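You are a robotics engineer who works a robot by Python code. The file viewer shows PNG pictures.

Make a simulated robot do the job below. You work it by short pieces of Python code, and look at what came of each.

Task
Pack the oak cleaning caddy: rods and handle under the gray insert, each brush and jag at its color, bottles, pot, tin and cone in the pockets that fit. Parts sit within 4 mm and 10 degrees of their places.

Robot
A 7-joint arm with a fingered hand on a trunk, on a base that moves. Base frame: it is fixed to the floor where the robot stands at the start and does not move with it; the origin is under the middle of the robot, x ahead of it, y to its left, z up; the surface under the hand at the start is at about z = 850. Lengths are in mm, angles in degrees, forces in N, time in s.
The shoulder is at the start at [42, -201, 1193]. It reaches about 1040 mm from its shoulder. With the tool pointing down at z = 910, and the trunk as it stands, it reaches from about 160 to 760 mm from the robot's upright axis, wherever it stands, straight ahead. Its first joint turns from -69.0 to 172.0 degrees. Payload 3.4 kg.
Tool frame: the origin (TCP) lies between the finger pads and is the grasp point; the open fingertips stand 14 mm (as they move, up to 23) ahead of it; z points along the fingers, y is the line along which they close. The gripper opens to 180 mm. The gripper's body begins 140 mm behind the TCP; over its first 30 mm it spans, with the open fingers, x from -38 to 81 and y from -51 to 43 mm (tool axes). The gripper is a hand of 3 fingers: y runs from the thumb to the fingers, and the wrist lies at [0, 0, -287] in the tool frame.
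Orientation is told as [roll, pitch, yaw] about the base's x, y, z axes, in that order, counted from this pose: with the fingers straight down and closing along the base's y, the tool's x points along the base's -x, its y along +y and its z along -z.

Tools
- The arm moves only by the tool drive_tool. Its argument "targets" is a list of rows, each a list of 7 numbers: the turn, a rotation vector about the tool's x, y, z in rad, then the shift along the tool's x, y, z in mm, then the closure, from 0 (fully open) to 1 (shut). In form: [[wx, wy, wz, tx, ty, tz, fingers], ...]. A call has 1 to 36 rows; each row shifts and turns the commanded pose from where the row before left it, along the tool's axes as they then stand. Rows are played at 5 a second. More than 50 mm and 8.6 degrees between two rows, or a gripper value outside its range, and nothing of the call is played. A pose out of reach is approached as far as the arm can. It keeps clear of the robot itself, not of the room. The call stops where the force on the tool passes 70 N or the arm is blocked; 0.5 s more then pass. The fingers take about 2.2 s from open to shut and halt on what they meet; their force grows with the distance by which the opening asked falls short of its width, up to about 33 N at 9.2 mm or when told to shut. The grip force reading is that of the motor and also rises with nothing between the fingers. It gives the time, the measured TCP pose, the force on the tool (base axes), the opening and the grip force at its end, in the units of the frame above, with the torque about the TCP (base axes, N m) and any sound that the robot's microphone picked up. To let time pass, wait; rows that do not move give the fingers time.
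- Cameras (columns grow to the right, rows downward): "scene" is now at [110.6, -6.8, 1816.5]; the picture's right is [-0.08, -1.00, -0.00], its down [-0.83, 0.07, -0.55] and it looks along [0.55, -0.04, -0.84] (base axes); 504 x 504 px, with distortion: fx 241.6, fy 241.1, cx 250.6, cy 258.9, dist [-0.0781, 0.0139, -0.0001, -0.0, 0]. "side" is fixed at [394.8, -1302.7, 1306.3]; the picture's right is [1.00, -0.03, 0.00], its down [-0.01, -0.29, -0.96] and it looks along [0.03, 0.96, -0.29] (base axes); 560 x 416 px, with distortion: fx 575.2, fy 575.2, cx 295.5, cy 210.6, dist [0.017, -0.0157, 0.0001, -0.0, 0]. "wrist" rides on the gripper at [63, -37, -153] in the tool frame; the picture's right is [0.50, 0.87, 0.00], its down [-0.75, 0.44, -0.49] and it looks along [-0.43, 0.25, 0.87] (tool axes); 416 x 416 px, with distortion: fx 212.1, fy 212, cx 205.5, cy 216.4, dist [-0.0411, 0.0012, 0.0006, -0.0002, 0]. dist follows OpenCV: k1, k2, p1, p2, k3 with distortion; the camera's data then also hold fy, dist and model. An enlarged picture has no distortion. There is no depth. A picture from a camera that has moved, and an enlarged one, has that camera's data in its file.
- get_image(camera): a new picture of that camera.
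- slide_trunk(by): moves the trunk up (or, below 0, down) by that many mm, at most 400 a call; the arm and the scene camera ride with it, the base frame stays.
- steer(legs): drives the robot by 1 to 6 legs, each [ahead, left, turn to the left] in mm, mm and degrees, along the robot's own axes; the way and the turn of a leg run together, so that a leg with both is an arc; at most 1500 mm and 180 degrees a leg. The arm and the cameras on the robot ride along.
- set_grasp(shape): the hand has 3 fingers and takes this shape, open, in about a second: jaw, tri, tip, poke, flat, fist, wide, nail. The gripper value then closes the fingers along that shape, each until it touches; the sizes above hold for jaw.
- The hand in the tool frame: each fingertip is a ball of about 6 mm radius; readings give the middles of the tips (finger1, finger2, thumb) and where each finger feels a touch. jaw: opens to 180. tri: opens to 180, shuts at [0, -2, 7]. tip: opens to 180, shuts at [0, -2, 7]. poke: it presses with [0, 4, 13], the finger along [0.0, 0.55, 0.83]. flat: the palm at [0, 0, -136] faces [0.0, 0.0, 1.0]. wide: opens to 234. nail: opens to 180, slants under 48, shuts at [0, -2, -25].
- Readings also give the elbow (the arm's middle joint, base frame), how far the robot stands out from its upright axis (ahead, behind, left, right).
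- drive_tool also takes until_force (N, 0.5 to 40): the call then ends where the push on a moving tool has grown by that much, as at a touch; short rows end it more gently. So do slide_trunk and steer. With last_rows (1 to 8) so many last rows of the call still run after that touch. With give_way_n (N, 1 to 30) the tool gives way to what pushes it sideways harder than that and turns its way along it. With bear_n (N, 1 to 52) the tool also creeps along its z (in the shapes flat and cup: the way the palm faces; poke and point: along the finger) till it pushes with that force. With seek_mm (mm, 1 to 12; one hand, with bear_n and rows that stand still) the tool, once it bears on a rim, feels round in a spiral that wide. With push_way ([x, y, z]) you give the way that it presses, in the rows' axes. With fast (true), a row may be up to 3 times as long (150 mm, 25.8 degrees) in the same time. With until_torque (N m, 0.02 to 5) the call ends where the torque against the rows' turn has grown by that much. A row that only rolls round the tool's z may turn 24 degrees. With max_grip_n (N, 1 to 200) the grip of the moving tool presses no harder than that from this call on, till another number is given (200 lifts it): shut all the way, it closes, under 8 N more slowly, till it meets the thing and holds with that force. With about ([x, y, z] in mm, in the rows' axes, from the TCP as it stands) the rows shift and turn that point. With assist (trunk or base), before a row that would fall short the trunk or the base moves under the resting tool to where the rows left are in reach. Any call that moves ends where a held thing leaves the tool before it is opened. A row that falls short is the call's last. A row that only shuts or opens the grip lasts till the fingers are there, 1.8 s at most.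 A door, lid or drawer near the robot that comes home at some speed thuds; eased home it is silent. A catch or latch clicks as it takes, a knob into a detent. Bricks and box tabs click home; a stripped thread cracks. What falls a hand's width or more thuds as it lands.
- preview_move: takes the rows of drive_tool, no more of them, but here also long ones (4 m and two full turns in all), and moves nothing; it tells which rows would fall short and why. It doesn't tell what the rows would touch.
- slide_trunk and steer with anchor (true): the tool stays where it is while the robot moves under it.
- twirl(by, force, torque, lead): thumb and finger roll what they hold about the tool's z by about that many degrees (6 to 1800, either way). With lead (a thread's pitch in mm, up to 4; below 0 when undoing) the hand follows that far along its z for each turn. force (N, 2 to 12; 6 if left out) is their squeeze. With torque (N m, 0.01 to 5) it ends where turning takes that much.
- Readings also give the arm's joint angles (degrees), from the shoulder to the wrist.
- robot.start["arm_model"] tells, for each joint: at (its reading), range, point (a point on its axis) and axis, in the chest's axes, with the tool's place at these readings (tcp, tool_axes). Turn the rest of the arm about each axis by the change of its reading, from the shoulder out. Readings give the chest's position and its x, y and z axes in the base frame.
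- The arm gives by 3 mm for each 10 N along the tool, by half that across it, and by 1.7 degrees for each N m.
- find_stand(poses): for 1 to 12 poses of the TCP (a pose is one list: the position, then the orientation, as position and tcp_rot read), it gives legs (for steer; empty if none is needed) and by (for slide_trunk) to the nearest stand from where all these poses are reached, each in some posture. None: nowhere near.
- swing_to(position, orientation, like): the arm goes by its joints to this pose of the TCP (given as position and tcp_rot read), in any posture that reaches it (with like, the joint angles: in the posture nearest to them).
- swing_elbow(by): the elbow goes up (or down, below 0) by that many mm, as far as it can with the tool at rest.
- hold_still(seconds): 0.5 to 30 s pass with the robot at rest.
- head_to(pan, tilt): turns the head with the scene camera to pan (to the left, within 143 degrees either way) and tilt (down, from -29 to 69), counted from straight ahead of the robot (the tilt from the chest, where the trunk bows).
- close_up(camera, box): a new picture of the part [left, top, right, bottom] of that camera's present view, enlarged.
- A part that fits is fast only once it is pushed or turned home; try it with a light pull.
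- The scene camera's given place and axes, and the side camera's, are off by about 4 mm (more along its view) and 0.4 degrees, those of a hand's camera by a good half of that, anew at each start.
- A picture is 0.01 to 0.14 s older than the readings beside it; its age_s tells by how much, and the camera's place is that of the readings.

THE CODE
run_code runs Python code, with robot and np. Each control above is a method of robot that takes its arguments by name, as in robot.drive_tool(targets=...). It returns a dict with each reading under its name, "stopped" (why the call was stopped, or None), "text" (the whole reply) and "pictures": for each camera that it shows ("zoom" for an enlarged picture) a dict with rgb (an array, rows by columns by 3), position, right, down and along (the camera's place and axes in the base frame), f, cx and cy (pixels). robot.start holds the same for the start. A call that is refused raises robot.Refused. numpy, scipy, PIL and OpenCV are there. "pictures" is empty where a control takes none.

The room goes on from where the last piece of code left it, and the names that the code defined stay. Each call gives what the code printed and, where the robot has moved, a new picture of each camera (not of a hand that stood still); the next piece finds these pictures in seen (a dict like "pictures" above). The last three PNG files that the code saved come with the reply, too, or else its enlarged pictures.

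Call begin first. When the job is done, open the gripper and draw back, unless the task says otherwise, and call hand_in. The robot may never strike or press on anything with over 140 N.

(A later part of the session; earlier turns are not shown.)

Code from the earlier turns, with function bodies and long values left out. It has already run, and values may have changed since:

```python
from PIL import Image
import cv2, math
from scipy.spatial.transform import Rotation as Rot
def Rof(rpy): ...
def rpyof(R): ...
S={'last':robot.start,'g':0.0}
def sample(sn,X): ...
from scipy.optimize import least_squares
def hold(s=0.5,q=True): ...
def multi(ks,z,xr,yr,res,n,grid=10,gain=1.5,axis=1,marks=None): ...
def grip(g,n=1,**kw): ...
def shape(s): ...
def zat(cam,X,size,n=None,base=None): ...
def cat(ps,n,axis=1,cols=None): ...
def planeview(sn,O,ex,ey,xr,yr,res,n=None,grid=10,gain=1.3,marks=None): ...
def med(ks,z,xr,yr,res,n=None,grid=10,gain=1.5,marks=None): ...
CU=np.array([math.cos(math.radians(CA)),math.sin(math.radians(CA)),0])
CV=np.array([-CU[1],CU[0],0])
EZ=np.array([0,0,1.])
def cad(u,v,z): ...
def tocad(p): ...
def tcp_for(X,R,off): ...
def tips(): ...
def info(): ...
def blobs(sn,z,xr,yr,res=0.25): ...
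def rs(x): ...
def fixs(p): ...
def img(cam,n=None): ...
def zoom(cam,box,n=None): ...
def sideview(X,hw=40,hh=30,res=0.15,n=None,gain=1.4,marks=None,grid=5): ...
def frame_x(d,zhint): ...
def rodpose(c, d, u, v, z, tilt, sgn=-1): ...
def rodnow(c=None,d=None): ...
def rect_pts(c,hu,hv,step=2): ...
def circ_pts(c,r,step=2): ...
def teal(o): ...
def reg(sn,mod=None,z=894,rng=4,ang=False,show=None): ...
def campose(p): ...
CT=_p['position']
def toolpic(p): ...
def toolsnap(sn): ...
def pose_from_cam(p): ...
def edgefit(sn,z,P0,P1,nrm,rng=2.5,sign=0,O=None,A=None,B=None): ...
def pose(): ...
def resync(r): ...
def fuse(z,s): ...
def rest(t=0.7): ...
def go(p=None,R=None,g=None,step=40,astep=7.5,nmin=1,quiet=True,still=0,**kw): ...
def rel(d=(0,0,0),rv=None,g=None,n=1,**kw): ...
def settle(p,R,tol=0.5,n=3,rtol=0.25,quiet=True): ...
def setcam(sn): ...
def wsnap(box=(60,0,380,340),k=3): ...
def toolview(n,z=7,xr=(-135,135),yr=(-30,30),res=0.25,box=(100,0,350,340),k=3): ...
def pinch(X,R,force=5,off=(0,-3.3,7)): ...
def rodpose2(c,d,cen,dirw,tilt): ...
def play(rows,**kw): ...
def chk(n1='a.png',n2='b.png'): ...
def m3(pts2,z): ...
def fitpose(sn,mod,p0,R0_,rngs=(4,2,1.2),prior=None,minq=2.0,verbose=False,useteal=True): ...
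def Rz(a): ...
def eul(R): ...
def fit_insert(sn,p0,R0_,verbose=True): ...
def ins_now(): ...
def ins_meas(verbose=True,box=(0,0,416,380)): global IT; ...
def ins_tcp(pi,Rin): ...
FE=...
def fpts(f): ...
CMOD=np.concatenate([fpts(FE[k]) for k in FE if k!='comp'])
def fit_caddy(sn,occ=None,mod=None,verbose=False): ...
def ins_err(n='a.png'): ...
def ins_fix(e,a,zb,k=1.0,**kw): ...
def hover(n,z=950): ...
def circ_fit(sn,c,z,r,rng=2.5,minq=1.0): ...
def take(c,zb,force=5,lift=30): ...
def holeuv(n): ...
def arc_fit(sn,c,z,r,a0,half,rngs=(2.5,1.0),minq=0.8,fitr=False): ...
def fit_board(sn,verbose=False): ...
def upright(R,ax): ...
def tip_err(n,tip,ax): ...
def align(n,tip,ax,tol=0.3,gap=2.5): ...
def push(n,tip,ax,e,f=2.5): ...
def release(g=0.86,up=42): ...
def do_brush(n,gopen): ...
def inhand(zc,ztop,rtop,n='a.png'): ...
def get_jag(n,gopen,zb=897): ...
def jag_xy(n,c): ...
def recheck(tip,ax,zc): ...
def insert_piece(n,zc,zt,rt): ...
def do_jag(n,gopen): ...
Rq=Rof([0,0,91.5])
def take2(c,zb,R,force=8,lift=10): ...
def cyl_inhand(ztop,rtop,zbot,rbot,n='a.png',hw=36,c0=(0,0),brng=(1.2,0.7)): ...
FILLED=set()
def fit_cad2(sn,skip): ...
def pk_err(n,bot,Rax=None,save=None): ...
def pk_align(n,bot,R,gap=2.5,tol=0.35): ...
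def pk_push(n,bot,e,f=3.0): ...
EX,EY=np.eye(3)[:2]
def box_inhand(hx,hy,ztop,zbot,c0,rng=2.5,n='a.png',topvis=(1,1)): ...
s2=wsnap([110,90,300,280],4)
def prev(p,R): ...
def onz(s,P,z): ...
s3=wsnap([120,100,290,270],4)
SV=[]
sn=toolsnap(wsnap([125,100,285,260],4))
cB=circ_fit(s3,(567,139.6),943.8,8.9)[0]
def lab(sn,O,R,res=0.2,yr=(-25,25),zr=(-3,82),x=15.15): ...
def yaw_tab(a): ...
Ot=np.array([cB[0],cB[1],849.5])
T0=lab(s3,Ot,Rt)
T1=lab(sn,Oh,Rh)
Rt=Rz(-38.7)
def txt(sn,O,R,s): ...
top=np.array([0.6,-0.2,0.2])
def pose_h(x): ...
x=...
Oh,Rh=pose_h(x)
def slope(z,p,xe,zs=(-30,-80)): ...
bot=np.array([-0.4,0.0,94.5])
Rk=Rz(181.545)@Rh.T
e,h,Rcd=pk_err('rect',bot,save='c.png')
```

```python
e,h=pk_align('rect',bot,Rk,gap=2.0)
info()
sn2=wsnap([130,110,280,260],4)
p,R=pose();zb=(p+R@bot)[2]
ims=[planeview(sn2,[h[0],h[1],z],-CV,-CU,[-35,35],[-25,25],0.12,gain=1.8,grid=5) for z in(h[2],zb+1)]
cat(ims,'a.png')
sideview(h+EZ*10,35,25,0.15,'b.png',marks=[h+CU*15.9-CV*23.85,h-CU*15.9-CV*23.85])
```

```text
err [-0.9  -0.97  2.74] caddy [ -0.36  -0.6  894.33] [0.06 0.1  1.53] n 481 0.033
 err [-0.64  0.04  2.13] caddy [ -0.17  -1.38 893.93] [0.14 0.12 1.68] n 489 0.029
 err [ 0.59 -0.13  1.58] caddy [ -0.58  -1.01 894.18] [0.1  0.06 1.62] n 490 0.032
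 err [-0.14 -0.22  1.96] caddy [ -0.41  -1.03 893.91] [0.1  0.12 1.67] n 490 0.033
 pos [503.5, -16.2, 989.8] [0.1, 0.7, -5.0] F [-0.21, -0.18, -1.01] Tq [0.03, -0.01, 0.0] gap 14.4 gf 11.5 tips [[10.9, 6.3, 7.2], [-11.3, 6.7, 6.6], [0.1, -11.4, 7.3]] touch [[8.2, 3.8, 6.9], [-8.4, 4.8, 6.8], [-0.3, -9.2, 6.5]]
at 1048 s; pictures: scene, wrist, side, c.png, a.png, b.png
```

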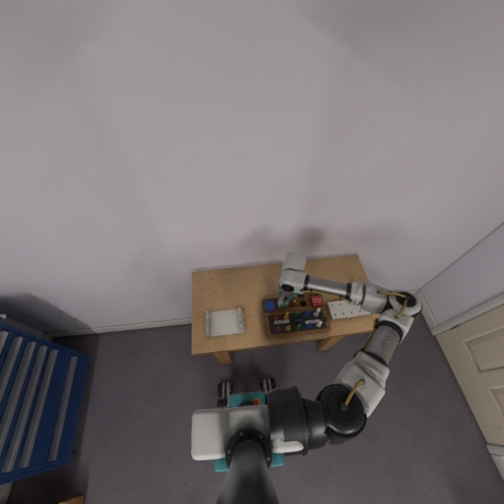

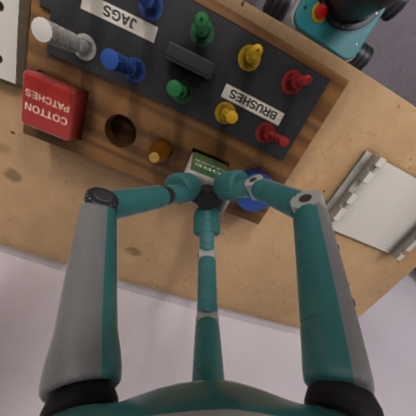

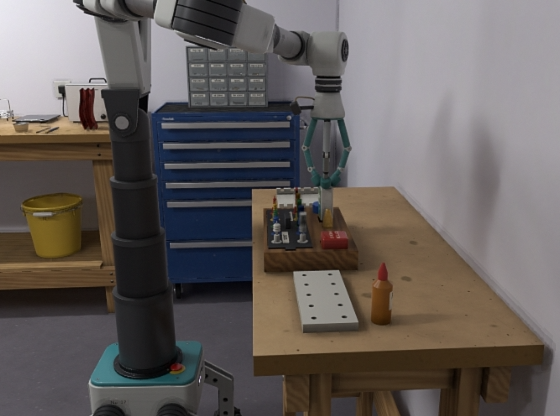

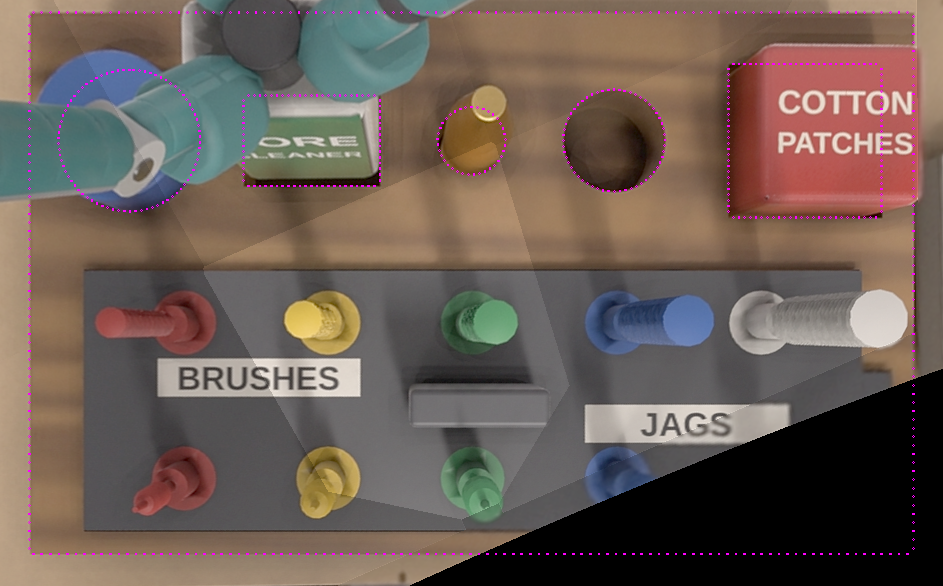

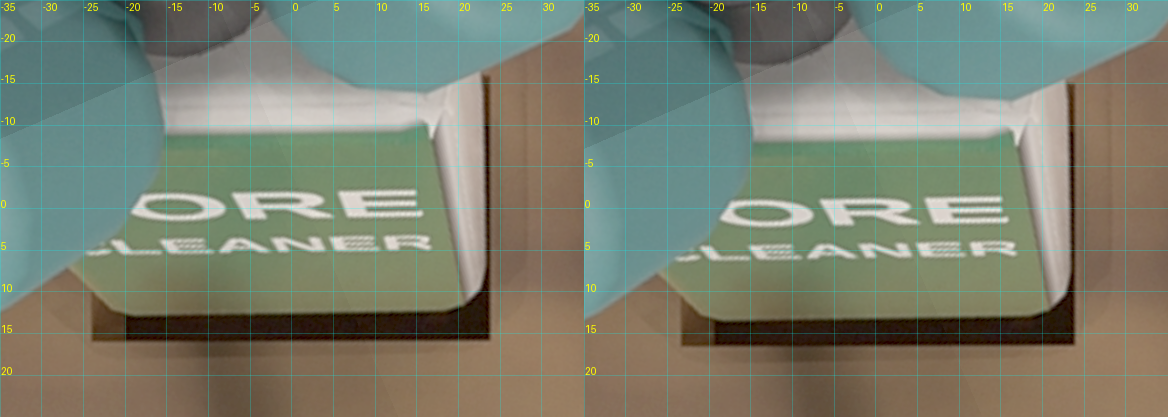

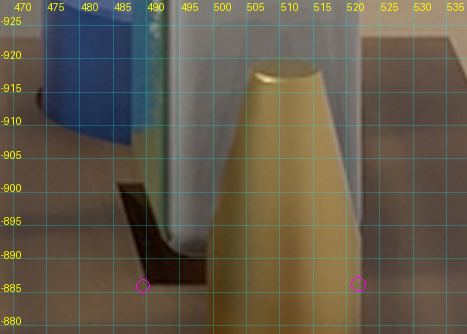

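```python
bot=np.array([-1.3,-0.1,94.5])
rel([-0.8,0.3,0],rv=[0,0,-0.6]);rest()
e,h,_=pk_err('rect',bot)
if np.abs(e[:2]).max()>0.4:
    rel([-e[0]*0.7,-e[1]*0.7,0]);rest();e,h,_=pk_err('rect',bot)
e,h=pk_push('rect',bot,e)
sideview(h+EZ*30,45,50,0.2,'b.png')
```

```text
err [-0.18 -0.29  1.36] caddy [ -0.16  -1.04 894.09] [0.17 0.01 1.57] n 484 0.046
 pos [503.6, -15.0, 967.8] [0.0, 0.7, -5.5] F [0.41, 0.26, 1.63] Tq [0.01, 0.01, -0.02] gap 14.3 gf 11.8 tips [[10.0, 6.1, 6.6], [-11.3, 6.7, 6.6], [0.1, -11.4, 7.3]] touch [[8.3, 4.0, 7.1], [-8.8, 5.1, 6.3], [-0.4, -7.9, 6.4]]
 err [  0.42   0.16 -21.  ] caddy [ -0.61  -1.11 894.36] [0.09 0.26 1.63] n 449 0.036
at 1054 s; pictures: scene, wrist, side, b.png
```

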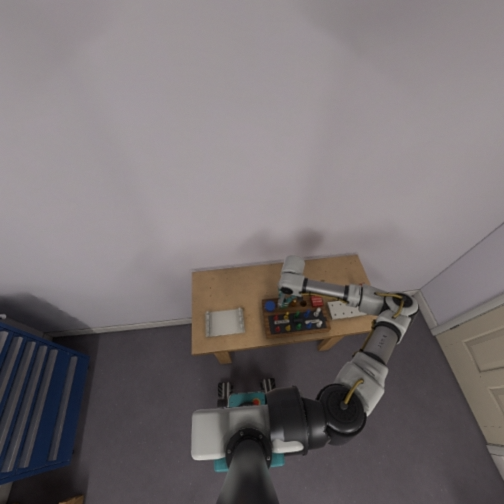

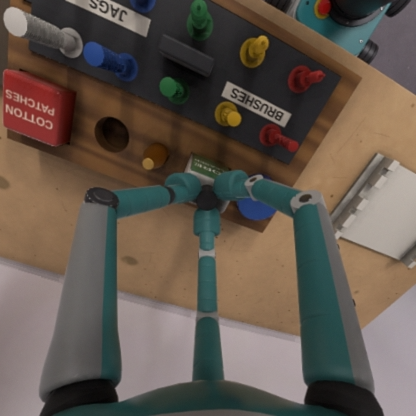

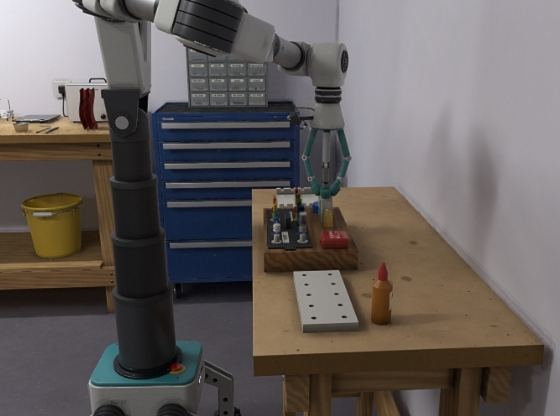

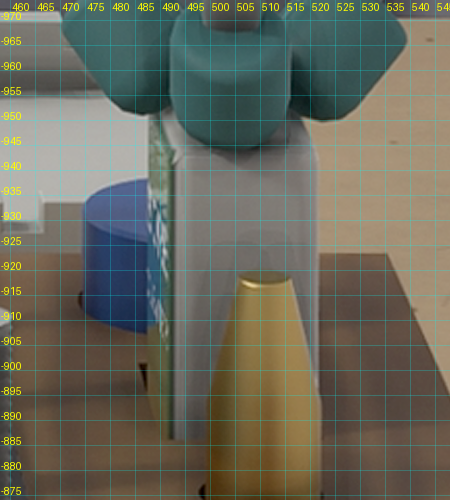

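```python
grip(0.86,2);grip(0.80,2);info()
r=rel(EZ*70,n=8,until_force=3);rest();info();print(r['stopped'])
FILLED.add('rect')
print(prev([565,-437,1040],Rq))
go([560,-200,1045],[0,0,45],g=0.67)
go([565,-437,1035],[0,0,45]);rest();info();print(S['last']['joint angles'],S['last']['elbow'])
s1=wsnap([110,90,300,280],4)
go([565,-437,1000],Rq,step=15);rest();info();print(S['last']['joint angles'],S['last']['elbow'])
s2=wsnap([110,90,300,280],4)
multi([s1,s2],935,[525,605],[-477,-397],0.17,'a.png',grid=10)
multi([s1,s2],849.5,[525,605],[-477,-397],0.17,'b.png',grid=10)
sideview(np.array([565,-437,900.]),45,60,0.2,'c.png')
```

```text
pos [502.6, -15.8, 966.9] [0.0, 0.7, -5.5] F [0.05, 0.0, -0.04] Tq [0.02, 0.01, 0.0] gap 36.8 gf 0.0 tips [[21.3, 12.2, 6.6], [-21.2, 12.0, 6.7], [0.0, -23.7, 6.7]] touch None
 pos [502.2, -16.0, 1035.2] [0.0, 0.7, -5.5] F [-0.18, 0.34, -0.21] Tq [0.03, -0.01, 0.01] gap 36.8 gf 0.0 tips [[21.3, 12.2, 6.6], [-21.2, 12.0, 6.7], [0.0, -23.7, 6.7]] touch None
None
would fall short: row 10 (row 10: joint 7 at its end (1 is at the shoulder); short by 17.0 mm and 4.0 degrees; another posture of the arm reaches the last pose; with assist the robot looks for a place from which the rows are in reach)
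fingertips at the last pose, as now bent (base frame): [[552.0, -458.0, 1034.0], [551.0, -416.0, 1034.0], [588.0, -437.0, 1034.0]]
 pos [563.9, -436.9, 1037.2] [0.0, 0.0, 44.8] F [-0.1, -0.24, 0.07] Tq [0.01, 0.01, 0.02] gap 60.1 gf 0.2 tips [[30.3, 18.7, 6.5], [-30.7, 17.9, 7.1], [0.1, -36.4, 7.2]] touch None
[81.0, 67.4, -88.3, 70.5, 88.5, -82.4, -131.7] [202.7, -345.3, 1376.7]
Traceback (most recent call last):
  File "code128", line 8, in <module>
    go([565,-437,1000],Rq,step=15);rest();info();print(S['last']['joint angles'],S['last']['elbow'])
    ~~^^^^^^^^^^^^^^^^^^^^^^^^^^^^
  File "code47", line 36, in go
    r=play(rows[:36],**kw); rows=rows[36:]
  File "code52", line 7, in play
    if not t.startswith('every row'): raise RuntimeError(t)
                                      ^^^^^^^^^^^^^^^^^^^^^
RuntimeError: would fall short: row 7 (row 7: joint 7 at its end (1 is at the shoulder); short by 5.0 mm and 6.0 degrees; another posture of the arm reaches the last pose; with assist the robot looks for a place from which the rows are in reach)
fingertips at the last pose, as now bent (base frame): [[547.0, -468.0, 991.0], [545.0, -406.0, 991.0], [600.0, -436.0, 991.0]]
at 1065 s; pictures: scene, wrist, side, 3068_zoom.png, 3069_zoom.png, 3070_zoom.png
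```

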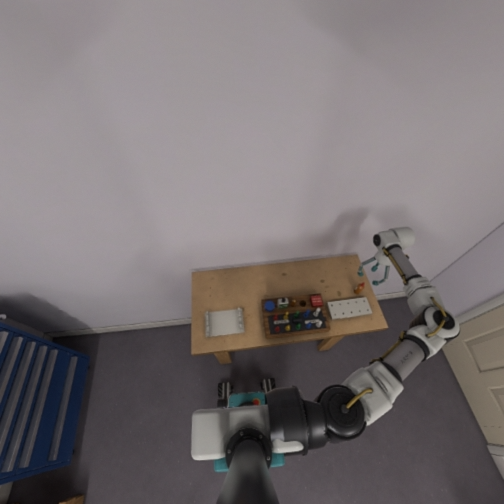

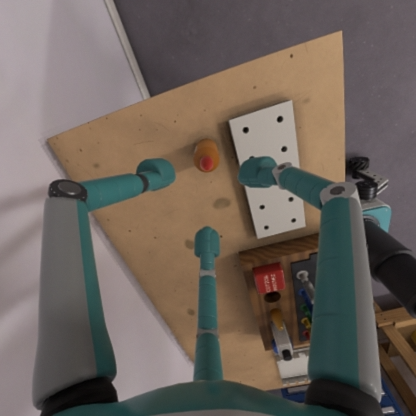

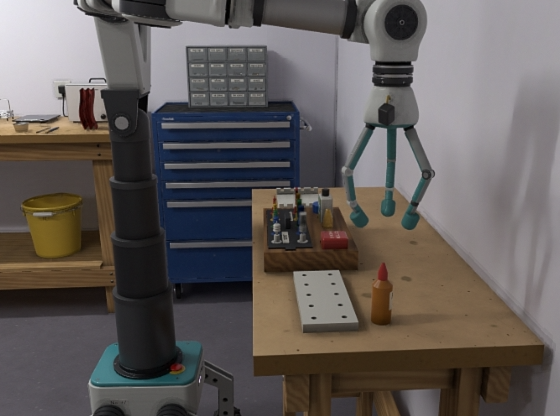

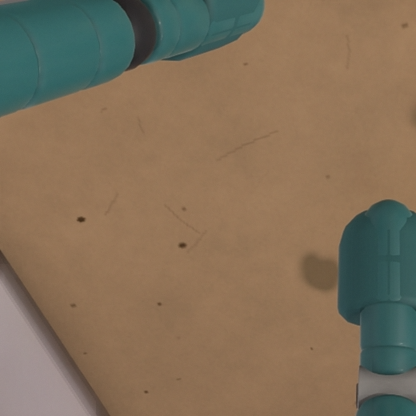

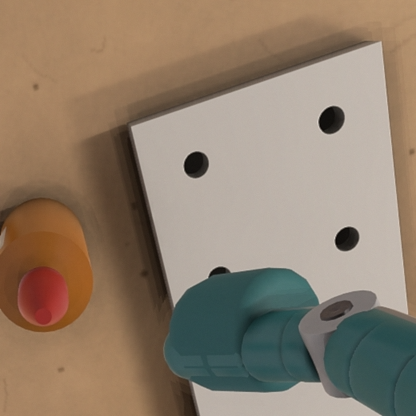

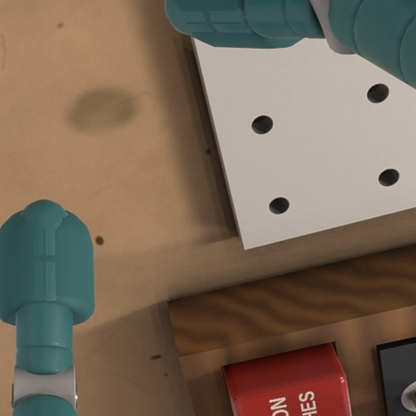

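```python
print(prev([565,-437,1000],[0,0,-90]))
go([565,-437,1005],[0,0,-90],step=15);rest();info();print(S['last']['joint angles'],S['last']['elbow'])
s2=wsnap([110,90,300,280],4)
multi([s1,s2],912,[525,605],[-477,-397],0.17,'a.png',grid=10)
multi([s1,s2],849.5,[525,605],[-477,-397],0.17,'b.png',grid=10)
sideview(np.array([565,-437,900.]),45,60,0.2,'c.png')
```

```text
every row is in reach
fingertips at the last pose, as now bent (base frame): [[583.0, -406.0, 991.0], [583.0, -468.0, 991.0], [529.0, -437.0, 991.0]]
 pos [563.8, -437.2, 1002.9] [0.3, 0.1, -89.7] F [-0.03, 0.13, -0.18] Tq [0.0, -0.01, 0.0] gap 60.1 gf 0.1 tips [[30.3, 18.7, 6.5], [-30.7, 17.9, 7.1], [0.1, -36.4, 7.2]] touch None
[80.6, 66.7, -92.1, 69.2, 90.0, -78.1, 2.2] [209.1, -347.3, 1362.4]
at 1070 s; pictures: scene, wrist, side, a.png, b.png, c.png
```

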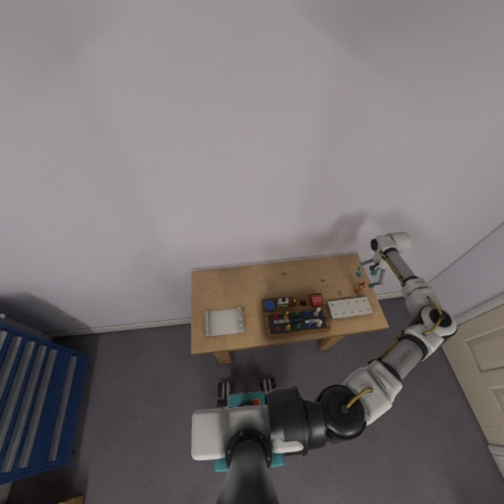

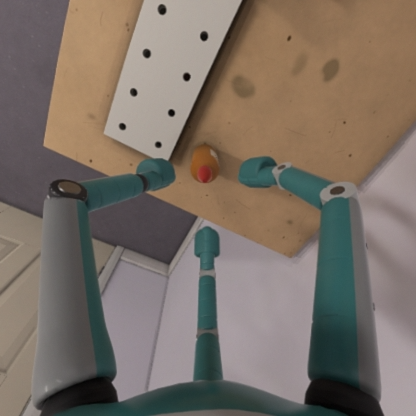

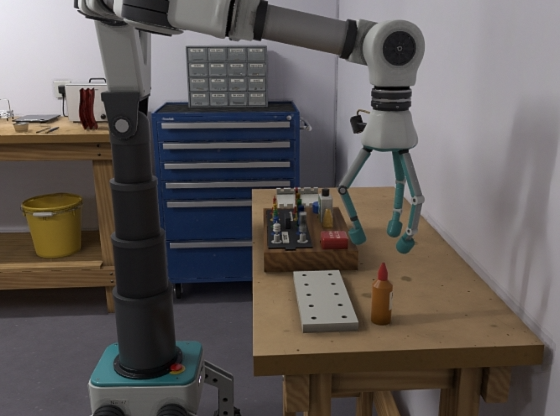

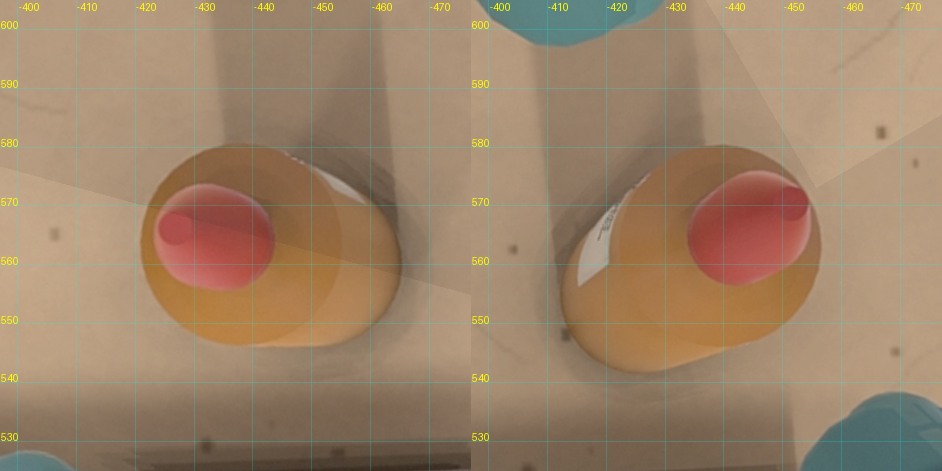

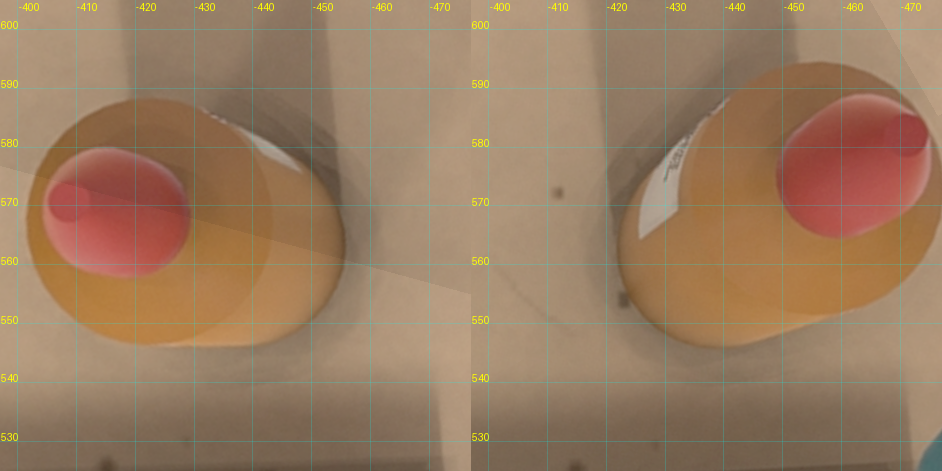

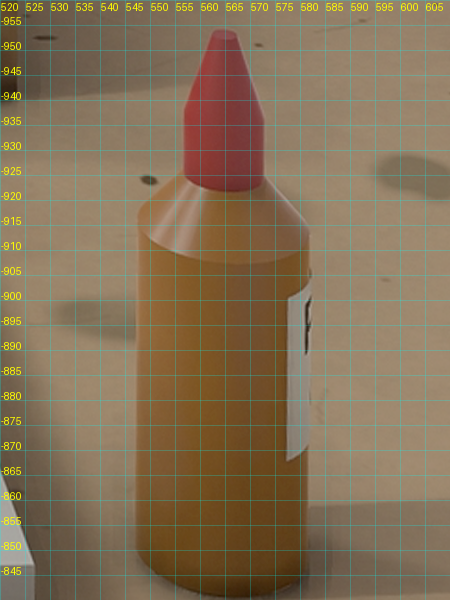

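```python
Ro=Rof([0,0,-75])
go([563.3,-438.7,975],Ro,step=12);rest()
s3=wsnap([120,100,290,270],4)
for z in (912.5,913.5,914.5):
    print(z,[arc_fit(s,(563.3,-438.7),z,17.0,a,95)[0][:2] for s,a in((s1,75),(s2,-60),(s3,-45))])
print([arc_fit(s,(563.3,-438.7),850.5,16.8,a,60)[:2] for s,a in((s1,255),(s2,120),(s3,135))])
for z in (950,951.5,953):
    print(z,[circ_fit(s,onz(s,P,z)[:2],z,2.6,rng=1.5)[:2] for s,P in((s1,[566.2,-426.8,912]),(s2,[570.5,-451.3,912]),(s3,[563.3,-438.7,951.5]))])
multi([s3],913.5,[525,605],[-477,-397],0.15,'a.png',grid=10,marks=[(563.3,-438.7)])
```

```text
912.5 [array([ 563.5, -437.9]), array([ 563.3, -439.3]), array([ 563.7, -439.5])]
913.5 [array([ 563.4, -438.3]), array([ 563.1, -439. ]), array([ 563.4, -439.2])]
914.5 [array([ 563.3, -438.6]), array([ 562.9, -438.6]), array([ 563.1, -438.9])]
[(array([ 563.3, -439.1,  850.5]), 0.06312486776804468), (array([ 562.7, -438.3,  850.5]), 0.052562977665046265), (array([ 562.8, -438.7,  850.5]), 0.03190890038612104)]
950 [(array([ 563.6, -437.7,  950. ]), np.float64(2.552919733228502)), (array([ 563.5, -439.4,  950. ]), np.float64(2.5257440519993746)), (array([ 564. , -439.6,  950. ]), np.float64(2.4831688717517344))]
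951.5 [(array([ 563.5, -438.1,  951.5]), np.float64(2.5428114687368764)), (array([ 563.2, -439. ,  951.5]), np.float64(2.504244756450887)), (array([ 563.5, -439.2,  951.5]), np.float64(2.461522492699722))]
953 [(array([ 563.4, -438.5,  953. ]), np.float64(2.532747066509303)), (array([ 562.9, -438.5,  953. ]), np.float64(2.485969843289234)), (array([ 563.1, -438.8,  953. ]), np.float64(2.450008889739649))]
at 1073 s; pictures: scene, wrist, side, a.png
```

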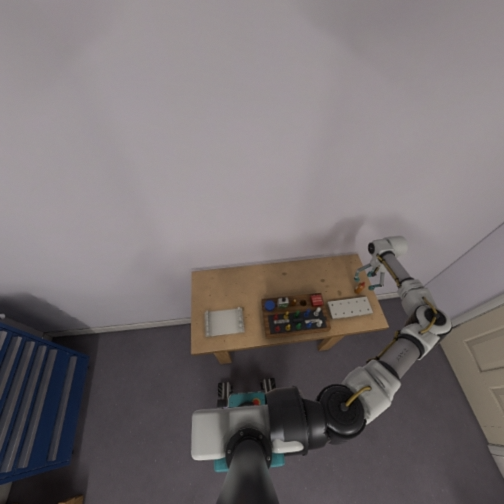

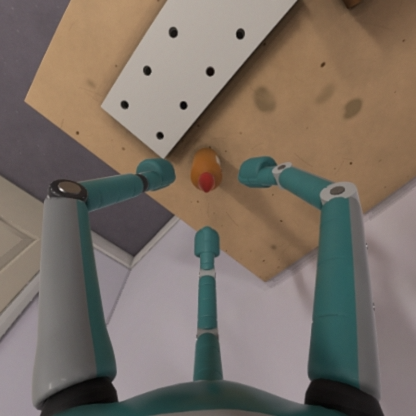

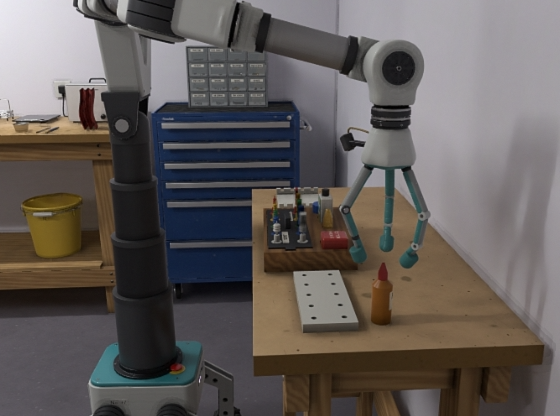

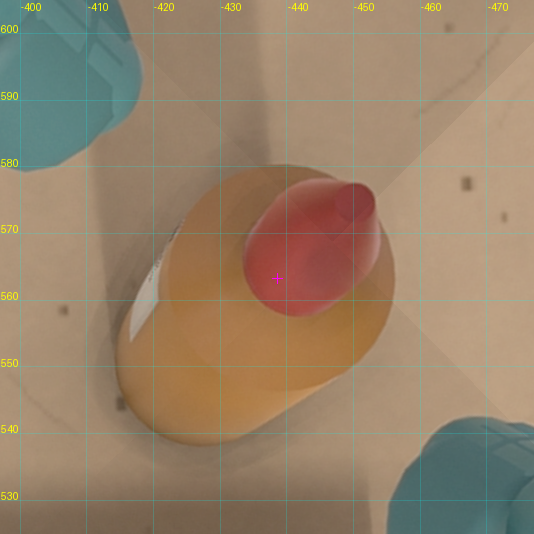

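```python
go([563.1,-438.7,935],Ro,g=0.70,step=10,until_force=3);rest()
take2((563.1,-438.7),906.0,Ro,force=10,lift=12)
def oil_inhand():
    sn=toolsnap(wsnap([130,105,280,255],4))
    t=circ_fit(sn,(0,0),913-953.3,2.45,rng=2.0)[0]
    b,q2,k2=arc_fit(sn,(0,0),913-850.5,16.8,-31,45,rngs=(2,0.8),minq=0.5)
    m,q3,k3=arc_fit(sn,(0,0),913-914.5,17.0,149,170,rngs=(1.5,0.8),minq=0.5)
    ax=(b-t)/np.linalg.norm(b-t)
    with np.printoptions(precision=2): print('tip',t,'shoulder',m,round(q3,2),k3,'bottom',b,round(q2,2),k2,'tilt',np.degrees(ax[:2]))
    cat([planeview(sn,[0,0,c[2]],[1,0,0],[0,1,0],[-36,36],[-36,36],0.18,grid=10,gain=1.6,marks=[(c[0],c[1],r)]) for c,r in[(t,2.45),(m,17),(b,16.8)]],'a.png')
    return b+ax,ax
bot,ax=oil_inhand()
p,R=pose()
sideview(p-EZ*10,45,62,0.2,'c.png')
```

```text
pos [562.9, -438.8, 912.7] [-0.1, 0.1, -74.8] F [-0.11, 0.29, -0.15] Tq [-0.02, -0.04, 0.01] gap 30.1 gf 10.2 tips [[16.6, 8.9, 7.5], [-18.2, 10.4, 7.1], [-0.1, -19.1, 6.3]] touch [[13.7, 8.3, 7.3], [-16.1, 9.2, 7.5], [-0.1, -16.5, 6.2]]
 pos [562.2, -438.9, 924.5] [-0.1, 0.1, -74.8] F [0.18, -0.06, -0.61] Tq [0.01, 0.0, -0.01] gap 29.4 gf 9.8 tips [[17.1, 11.1, 6.9], [-18.6, 11.3, 6.9], [0.0, -19.4, 7.7]] touch [[13.8, 8.7, 6.8], [-16.1, 9.0, 6.7], [-0.2, -16.6, 6.8]]
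tip [ -0.73   1.35 -40.3 ] shoulder [-1.15  1.13 -1.5 ] 0.04 34 bottom [-0.83  0.29 62.5 ] 0.03 40 tilt [-0.06 -0.59]
at 1082 s; pictures: scene, wrist, side, a.png, c.png
```

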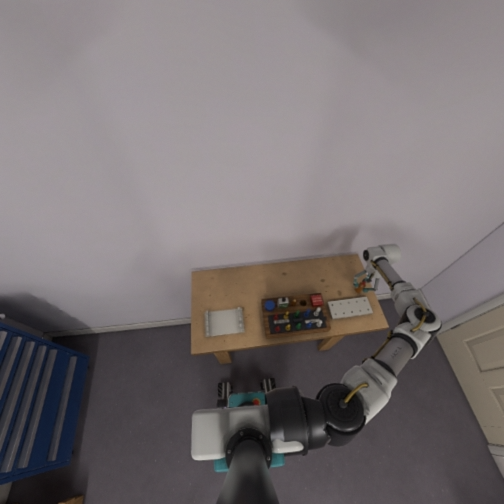

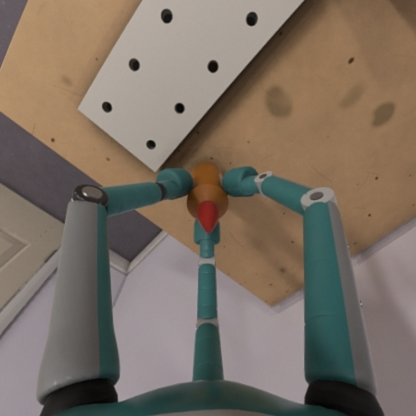

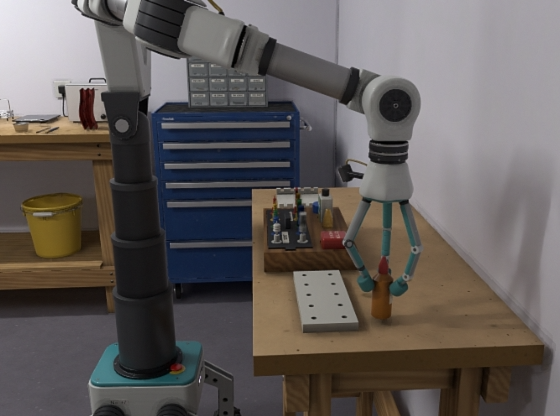

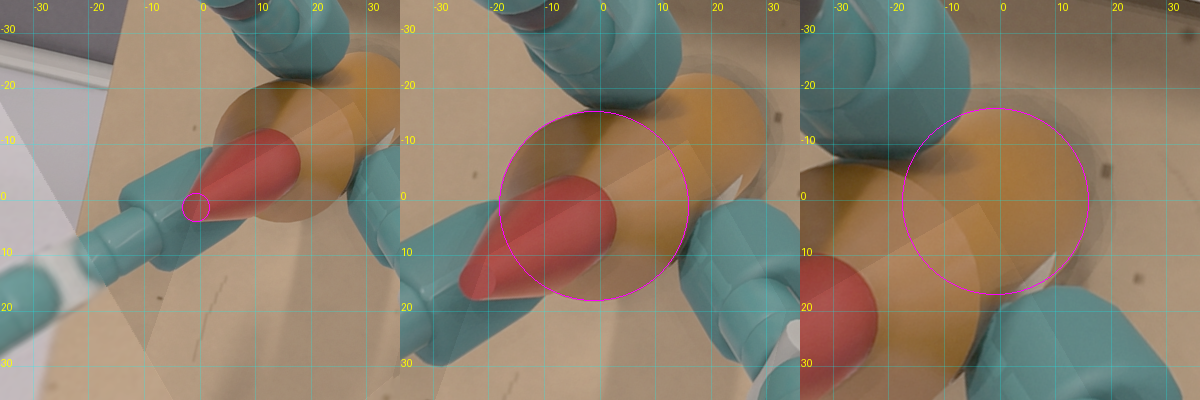

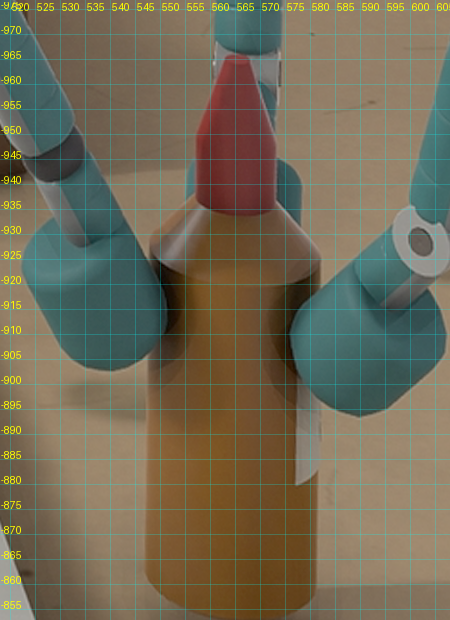

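```python
go([562,-438,1040],Ro,step=12)
go([560,-250,1040],[0,0,10],step=20,astep=6)
go([545,-125,1040],Rq,step=20,astep=6);rest();info()
bot,ax=oil_inhand()
Rk=upright(Rq,ax);print(rpyof(Rk))
h=cad(FE['oil'][1]-0.5,FE['oil'][2]-0.8,894)
go(h+EZ*60-Rk@bot,Rk,step=12,until_force=3)
go(h+EZ*12-Rk@bot,Rk,step=8,until_force=2.5);rest();info()
e,h=pk_align('oil',bot,Rk,gap=2.0);info()
sideview(h+EZ*30,45,50,0.2,'b.png',marks=[h+CU*17.8,h-CU*17.8])
```

```text
pos [545.9, -124.6, 1041.0] [0.2, -0.3, 91.4] F [0.1, -0.05, -0.5] Tq [-0.01, -0.02, -0.04] gap 30.7 gf 10.3 tips [[16.9, 10.5, 6.3], [-17.5, 11.7, 6.8], [0.1, -20.5, 6.5]] touch [[14.1, 9.6, 7.9], [-16.4, 9.6, 6.4], [-0.3, -16.9, 5.8]]
tip [ -0.09  -0.06 -40.3 ] shoulder [-1.25  1.45 -1.5 ] 0.06 33 bottom [-0.77  0.01 62.5 ] 0.03 40 tilt [-0.38  0.04]
[-0.   0.4 91.5]
 pos [506.0, -121.4, 969.3] [-0.2, 0.2, 91.7] F [0.35, -0.13, -0.76] Tq [0.03, 0.02, 0.0] gap 30.2 gf 9.6 tips [[16.9, 9.8, 7.2], [-17.4, 11.2, 6.8], [-0.3, -19.8, 7.0]] touch [[13.8, 7.8, 7.0], [-16.4, 8.9, 7.2], [-0.2, -16.2, 7.4]]
 err [-0.32 -0.36  3.03] caddy [ -0.61  -0.51 893.85] [-0.19 -0.    1.57] n 405 0.07
 err [-0.02  0.54  2.37] caddy [ -0.6   -1.72 893.4 ] [-0.13  0.01  1.63] n 408 0.063
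 err [ 0.02 -0.56  1.74] caddy [ -0.51  -1.27 893.79] [-0.18  0.03  1.54] n 403 0.06
 err [ 0.06 -0.52  1.77] caddy [ -0.4   -1.21 893.89] [-0.18  0.02  1.54] n 404 0.061
 err [ 0.05 -0.51  1.76] caddy [ -0.43  -0.84 893.91] [-0.18  0.02  1.55] n 403 0.065
 pos [506.6, -122.8, 959.7] [-0.1, 0.6, 91.3] F [-0.1, -0.09, -0.32] Tq [-0.01, -0.01, 0.0] gap 29.7 gf 10.0 tips [[16.9, 9.8, 7.2], [-17.4, 11.2, 6.8], [-0.3, -19.8, 7.0]] touch [[13.3, 7.8, 7.0], [-16.1, 8.9, 7.0], [-0.6, -15.6, 7.2]]
at 1104 s; pictures: scene, wrist, side, a.png, c.png, b.png
```

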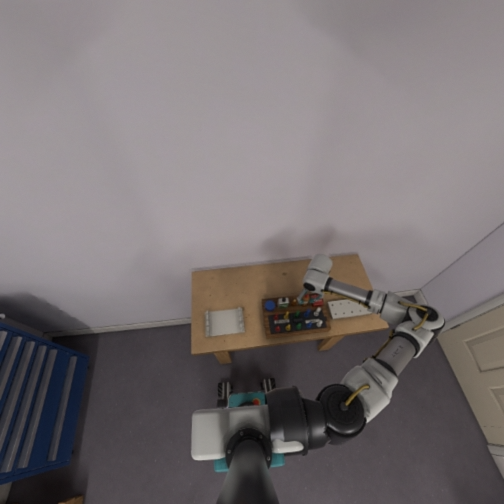

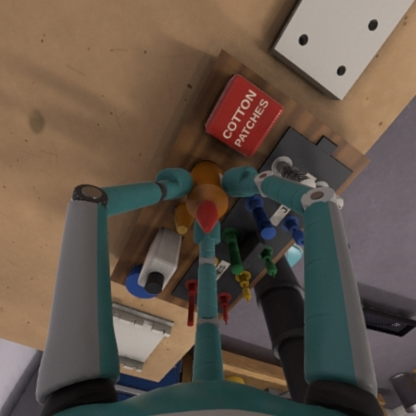

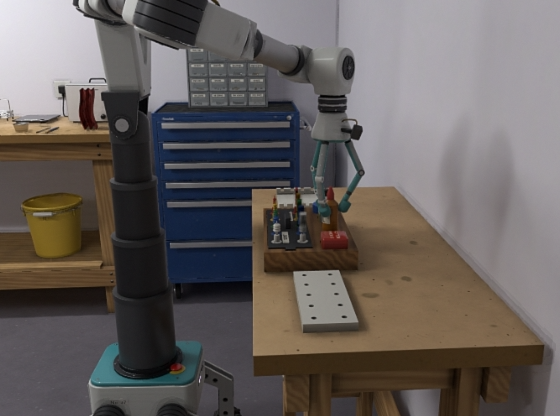

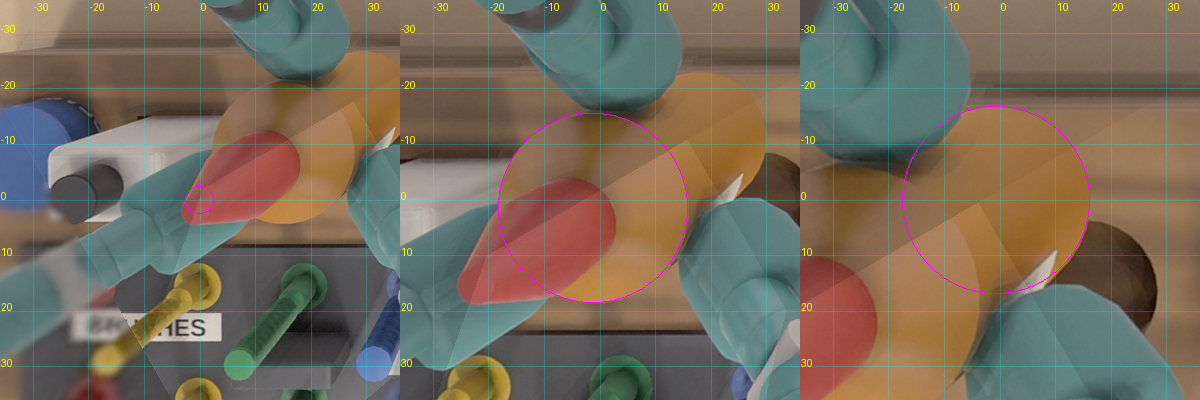

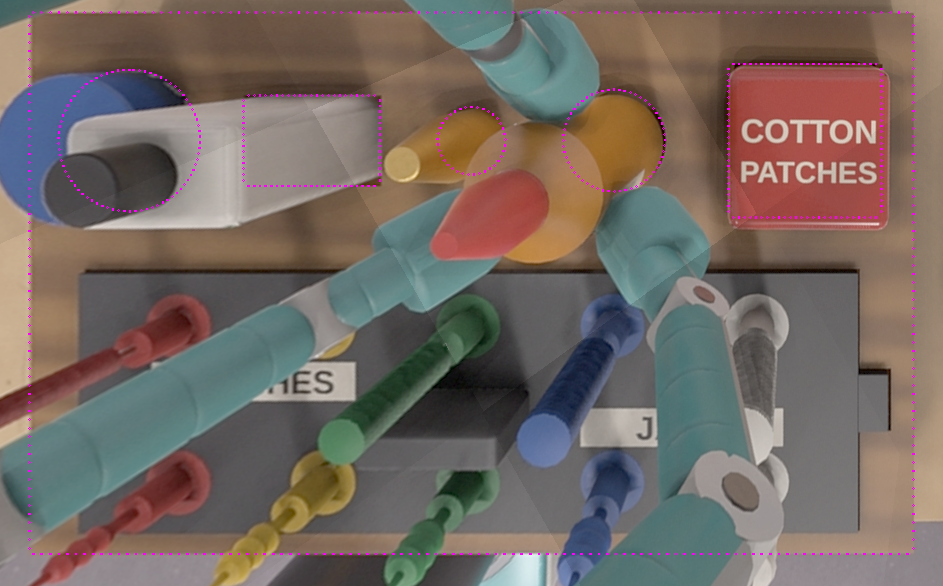

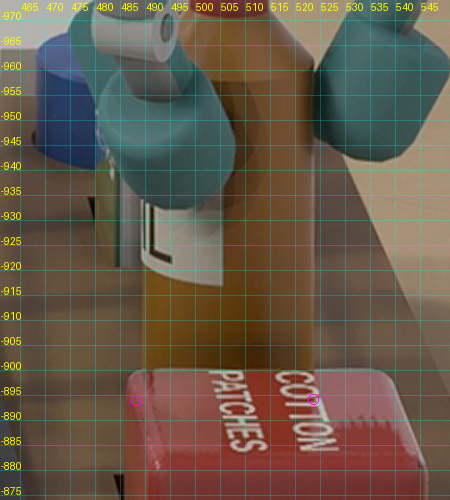

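```python
ax=np.array([0.0,-0.015,1.0]);ax/=np.linalg.norm(ax)
Rk=upright(Rq,ax);print(rpyof(Rk))
e,h=pk_align('oil',bot,Rk,gap=2.0,tol=0.45)
sn2=wsnap([140,120,270,250],4)
planeview(sn2,[h[0],h[1],h[2]],-CV,-CU,[-28,28],[-28,28],0.1,'a.png',gain=1.8,grid=5)
if np.abs(e[:2]).max()<0.7:
    e,h=pk_push('oil',bot,e)
sideview(h+EZ*30,45,50,0.2,'b.png')
```

```text
[ 0.9  0.  91.5]
 err [-0.25 -0.19  3.41] caddy [ -0.15  -1.27 894.16] [-0.09 -0.05  1.52] n 397 0.066
t 1109.9 pos [506.8, -123.1, 936.6] rot [0.8, 0.3, 91.7] F [-0.6, -1.4, 1.4] gap 29.7 gf 10.5 stop stopped in row 16: the force on the tool changed by as much as was asked; the commanded pose now lies on the row's line, as far along as the tool got
 pos [506.7, -123.2, 936.3] [0.9, 0.3, 91.7] F [-0.04, 0.17, 1.08] Tq [0.01, 0.02, 0.0] gap 30.7 gf 9.9 tips [[17.4, 11.5, 8.2], [-19.4, 10.6, 6.6], [-0.6, -20.4, 6.1]] touch [[14.1, 8.8, 7.4], [-15.9, 8.4, 6.9], [0.4, -15.2, 6.8]]
 err [ -0.32  -0.33 -21.22] caddy [ -0.51  -1.93 893.9 ] [-0.1  -0.07  1.5 ] n 363 0.07
at 1111 s; pictures: scene, wrist, side, c.png, a.png, b.png
```

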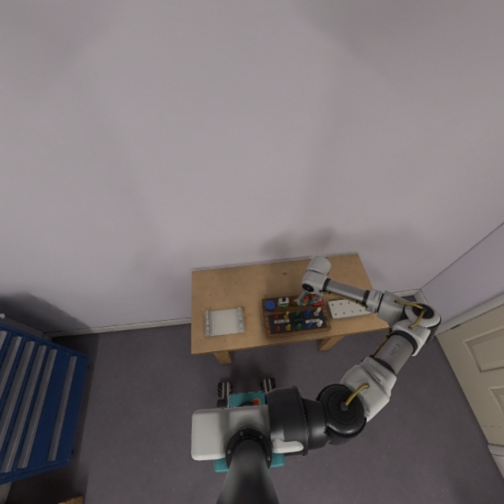

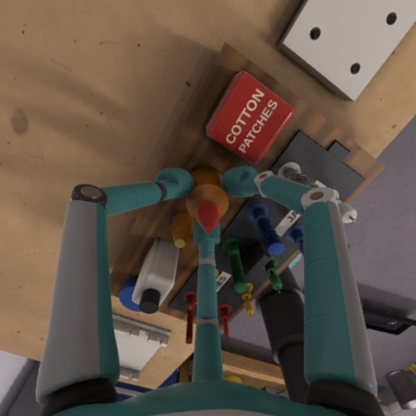

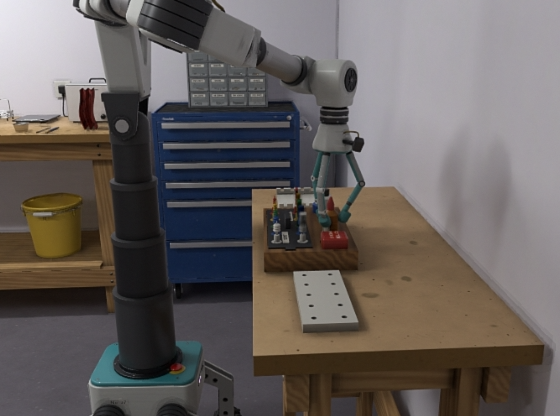

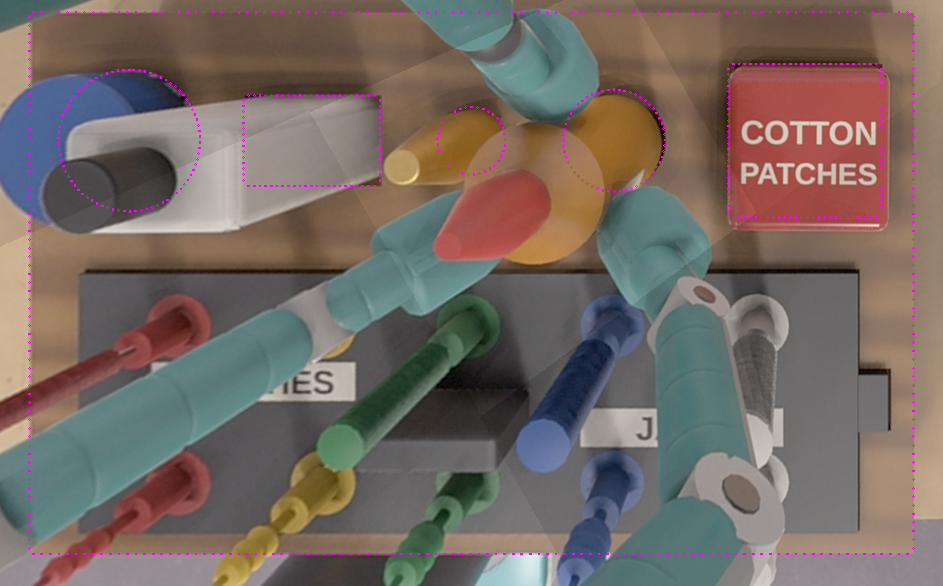

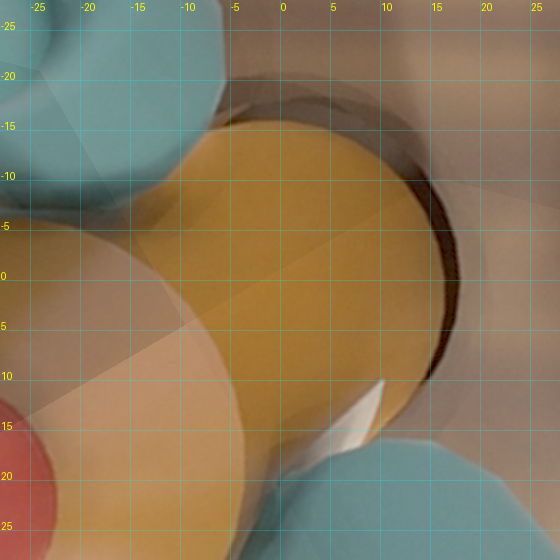

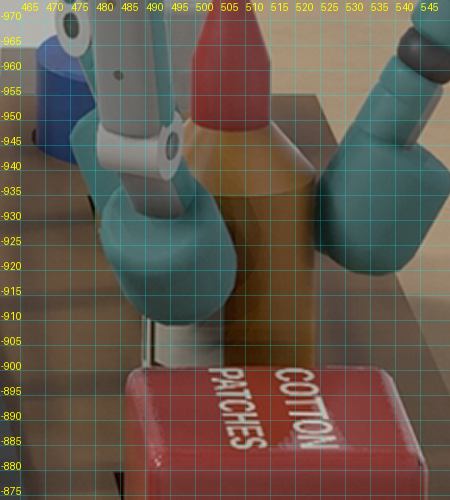

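```python
grip(0.78,2);grip(0.75,2);info()
r=rel(EZ*100,n=12,until_force=3);rest();info();print(r['stopped'])
FILLED.add('oil')
go([545,-70,1075],[0,0,0],g=0.3,step=15,astep=6);rest();info()
sA=wsnap([20,10,400,300],2.5)
pc,Rcd=fit_cad2(sA,[]);print(tocad(pc),eul(Rcd))
planeview(sA,pc,-Rcd[:,1],-Rcd[:,0],[-170,170],[-150,70],0.3,'a.png',gain=1.6,grid=0,marks=[(-q[1],-q[0],0.3) for q in CMOD])
z=zat('scene',cad(40,0,900),420);Image.fromarray(z['rgb']).resize((1008,1008),Image.LANCZOS).save('b.png')
z=zat('side',cad(40,0,910),200);Image.fromarray(z['rgb']).resize((1120,832),Image.LANCZOS).save('c.png')
```

```text
pos [506.8, -123.1, 936.1] [0.9, 0.3, 91.7] F [-0.1, 0.02, -0.05] Tq [-0.03, 0.01, -0.03] gap 45.5 gf 0.1 tips [[25.2, 13.6, 8.0], [-25.2, 15.0, 6.3], [0.0, -28.8, 6.6]] touch None
 pos [506.5, -123.0, 1035.5] [0.9, 0.3, 91.7] F [-0.04, 0.09, 0.27] Tq [-0.01, 0.02, -0.01] gap 45.5 gf 0.0 tips [[25.2, 13.6, 8.0], [-25.2, 15.0, 6.3], [0.0, -28.8, 6.6]] touch None
None
 pos [544.1, -70.0, 1077.0] [0.0, 0.0, 0.0] F [0.28, 0.32, 0.0] Tq [-0.01, -0.03, 0.0] gap 124.6 gf 0.0 tips [[60.1, 34.6, 6.6], [-60.3, 35.1, 6.6], [-0.2, -69.2, 6.9]] touch None
[ -1.1  -1.6 894.6] [0.  0.1 1.6]
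at 1122 s; pictures: scene, wrist, side, a.png, b.png, c.png
```

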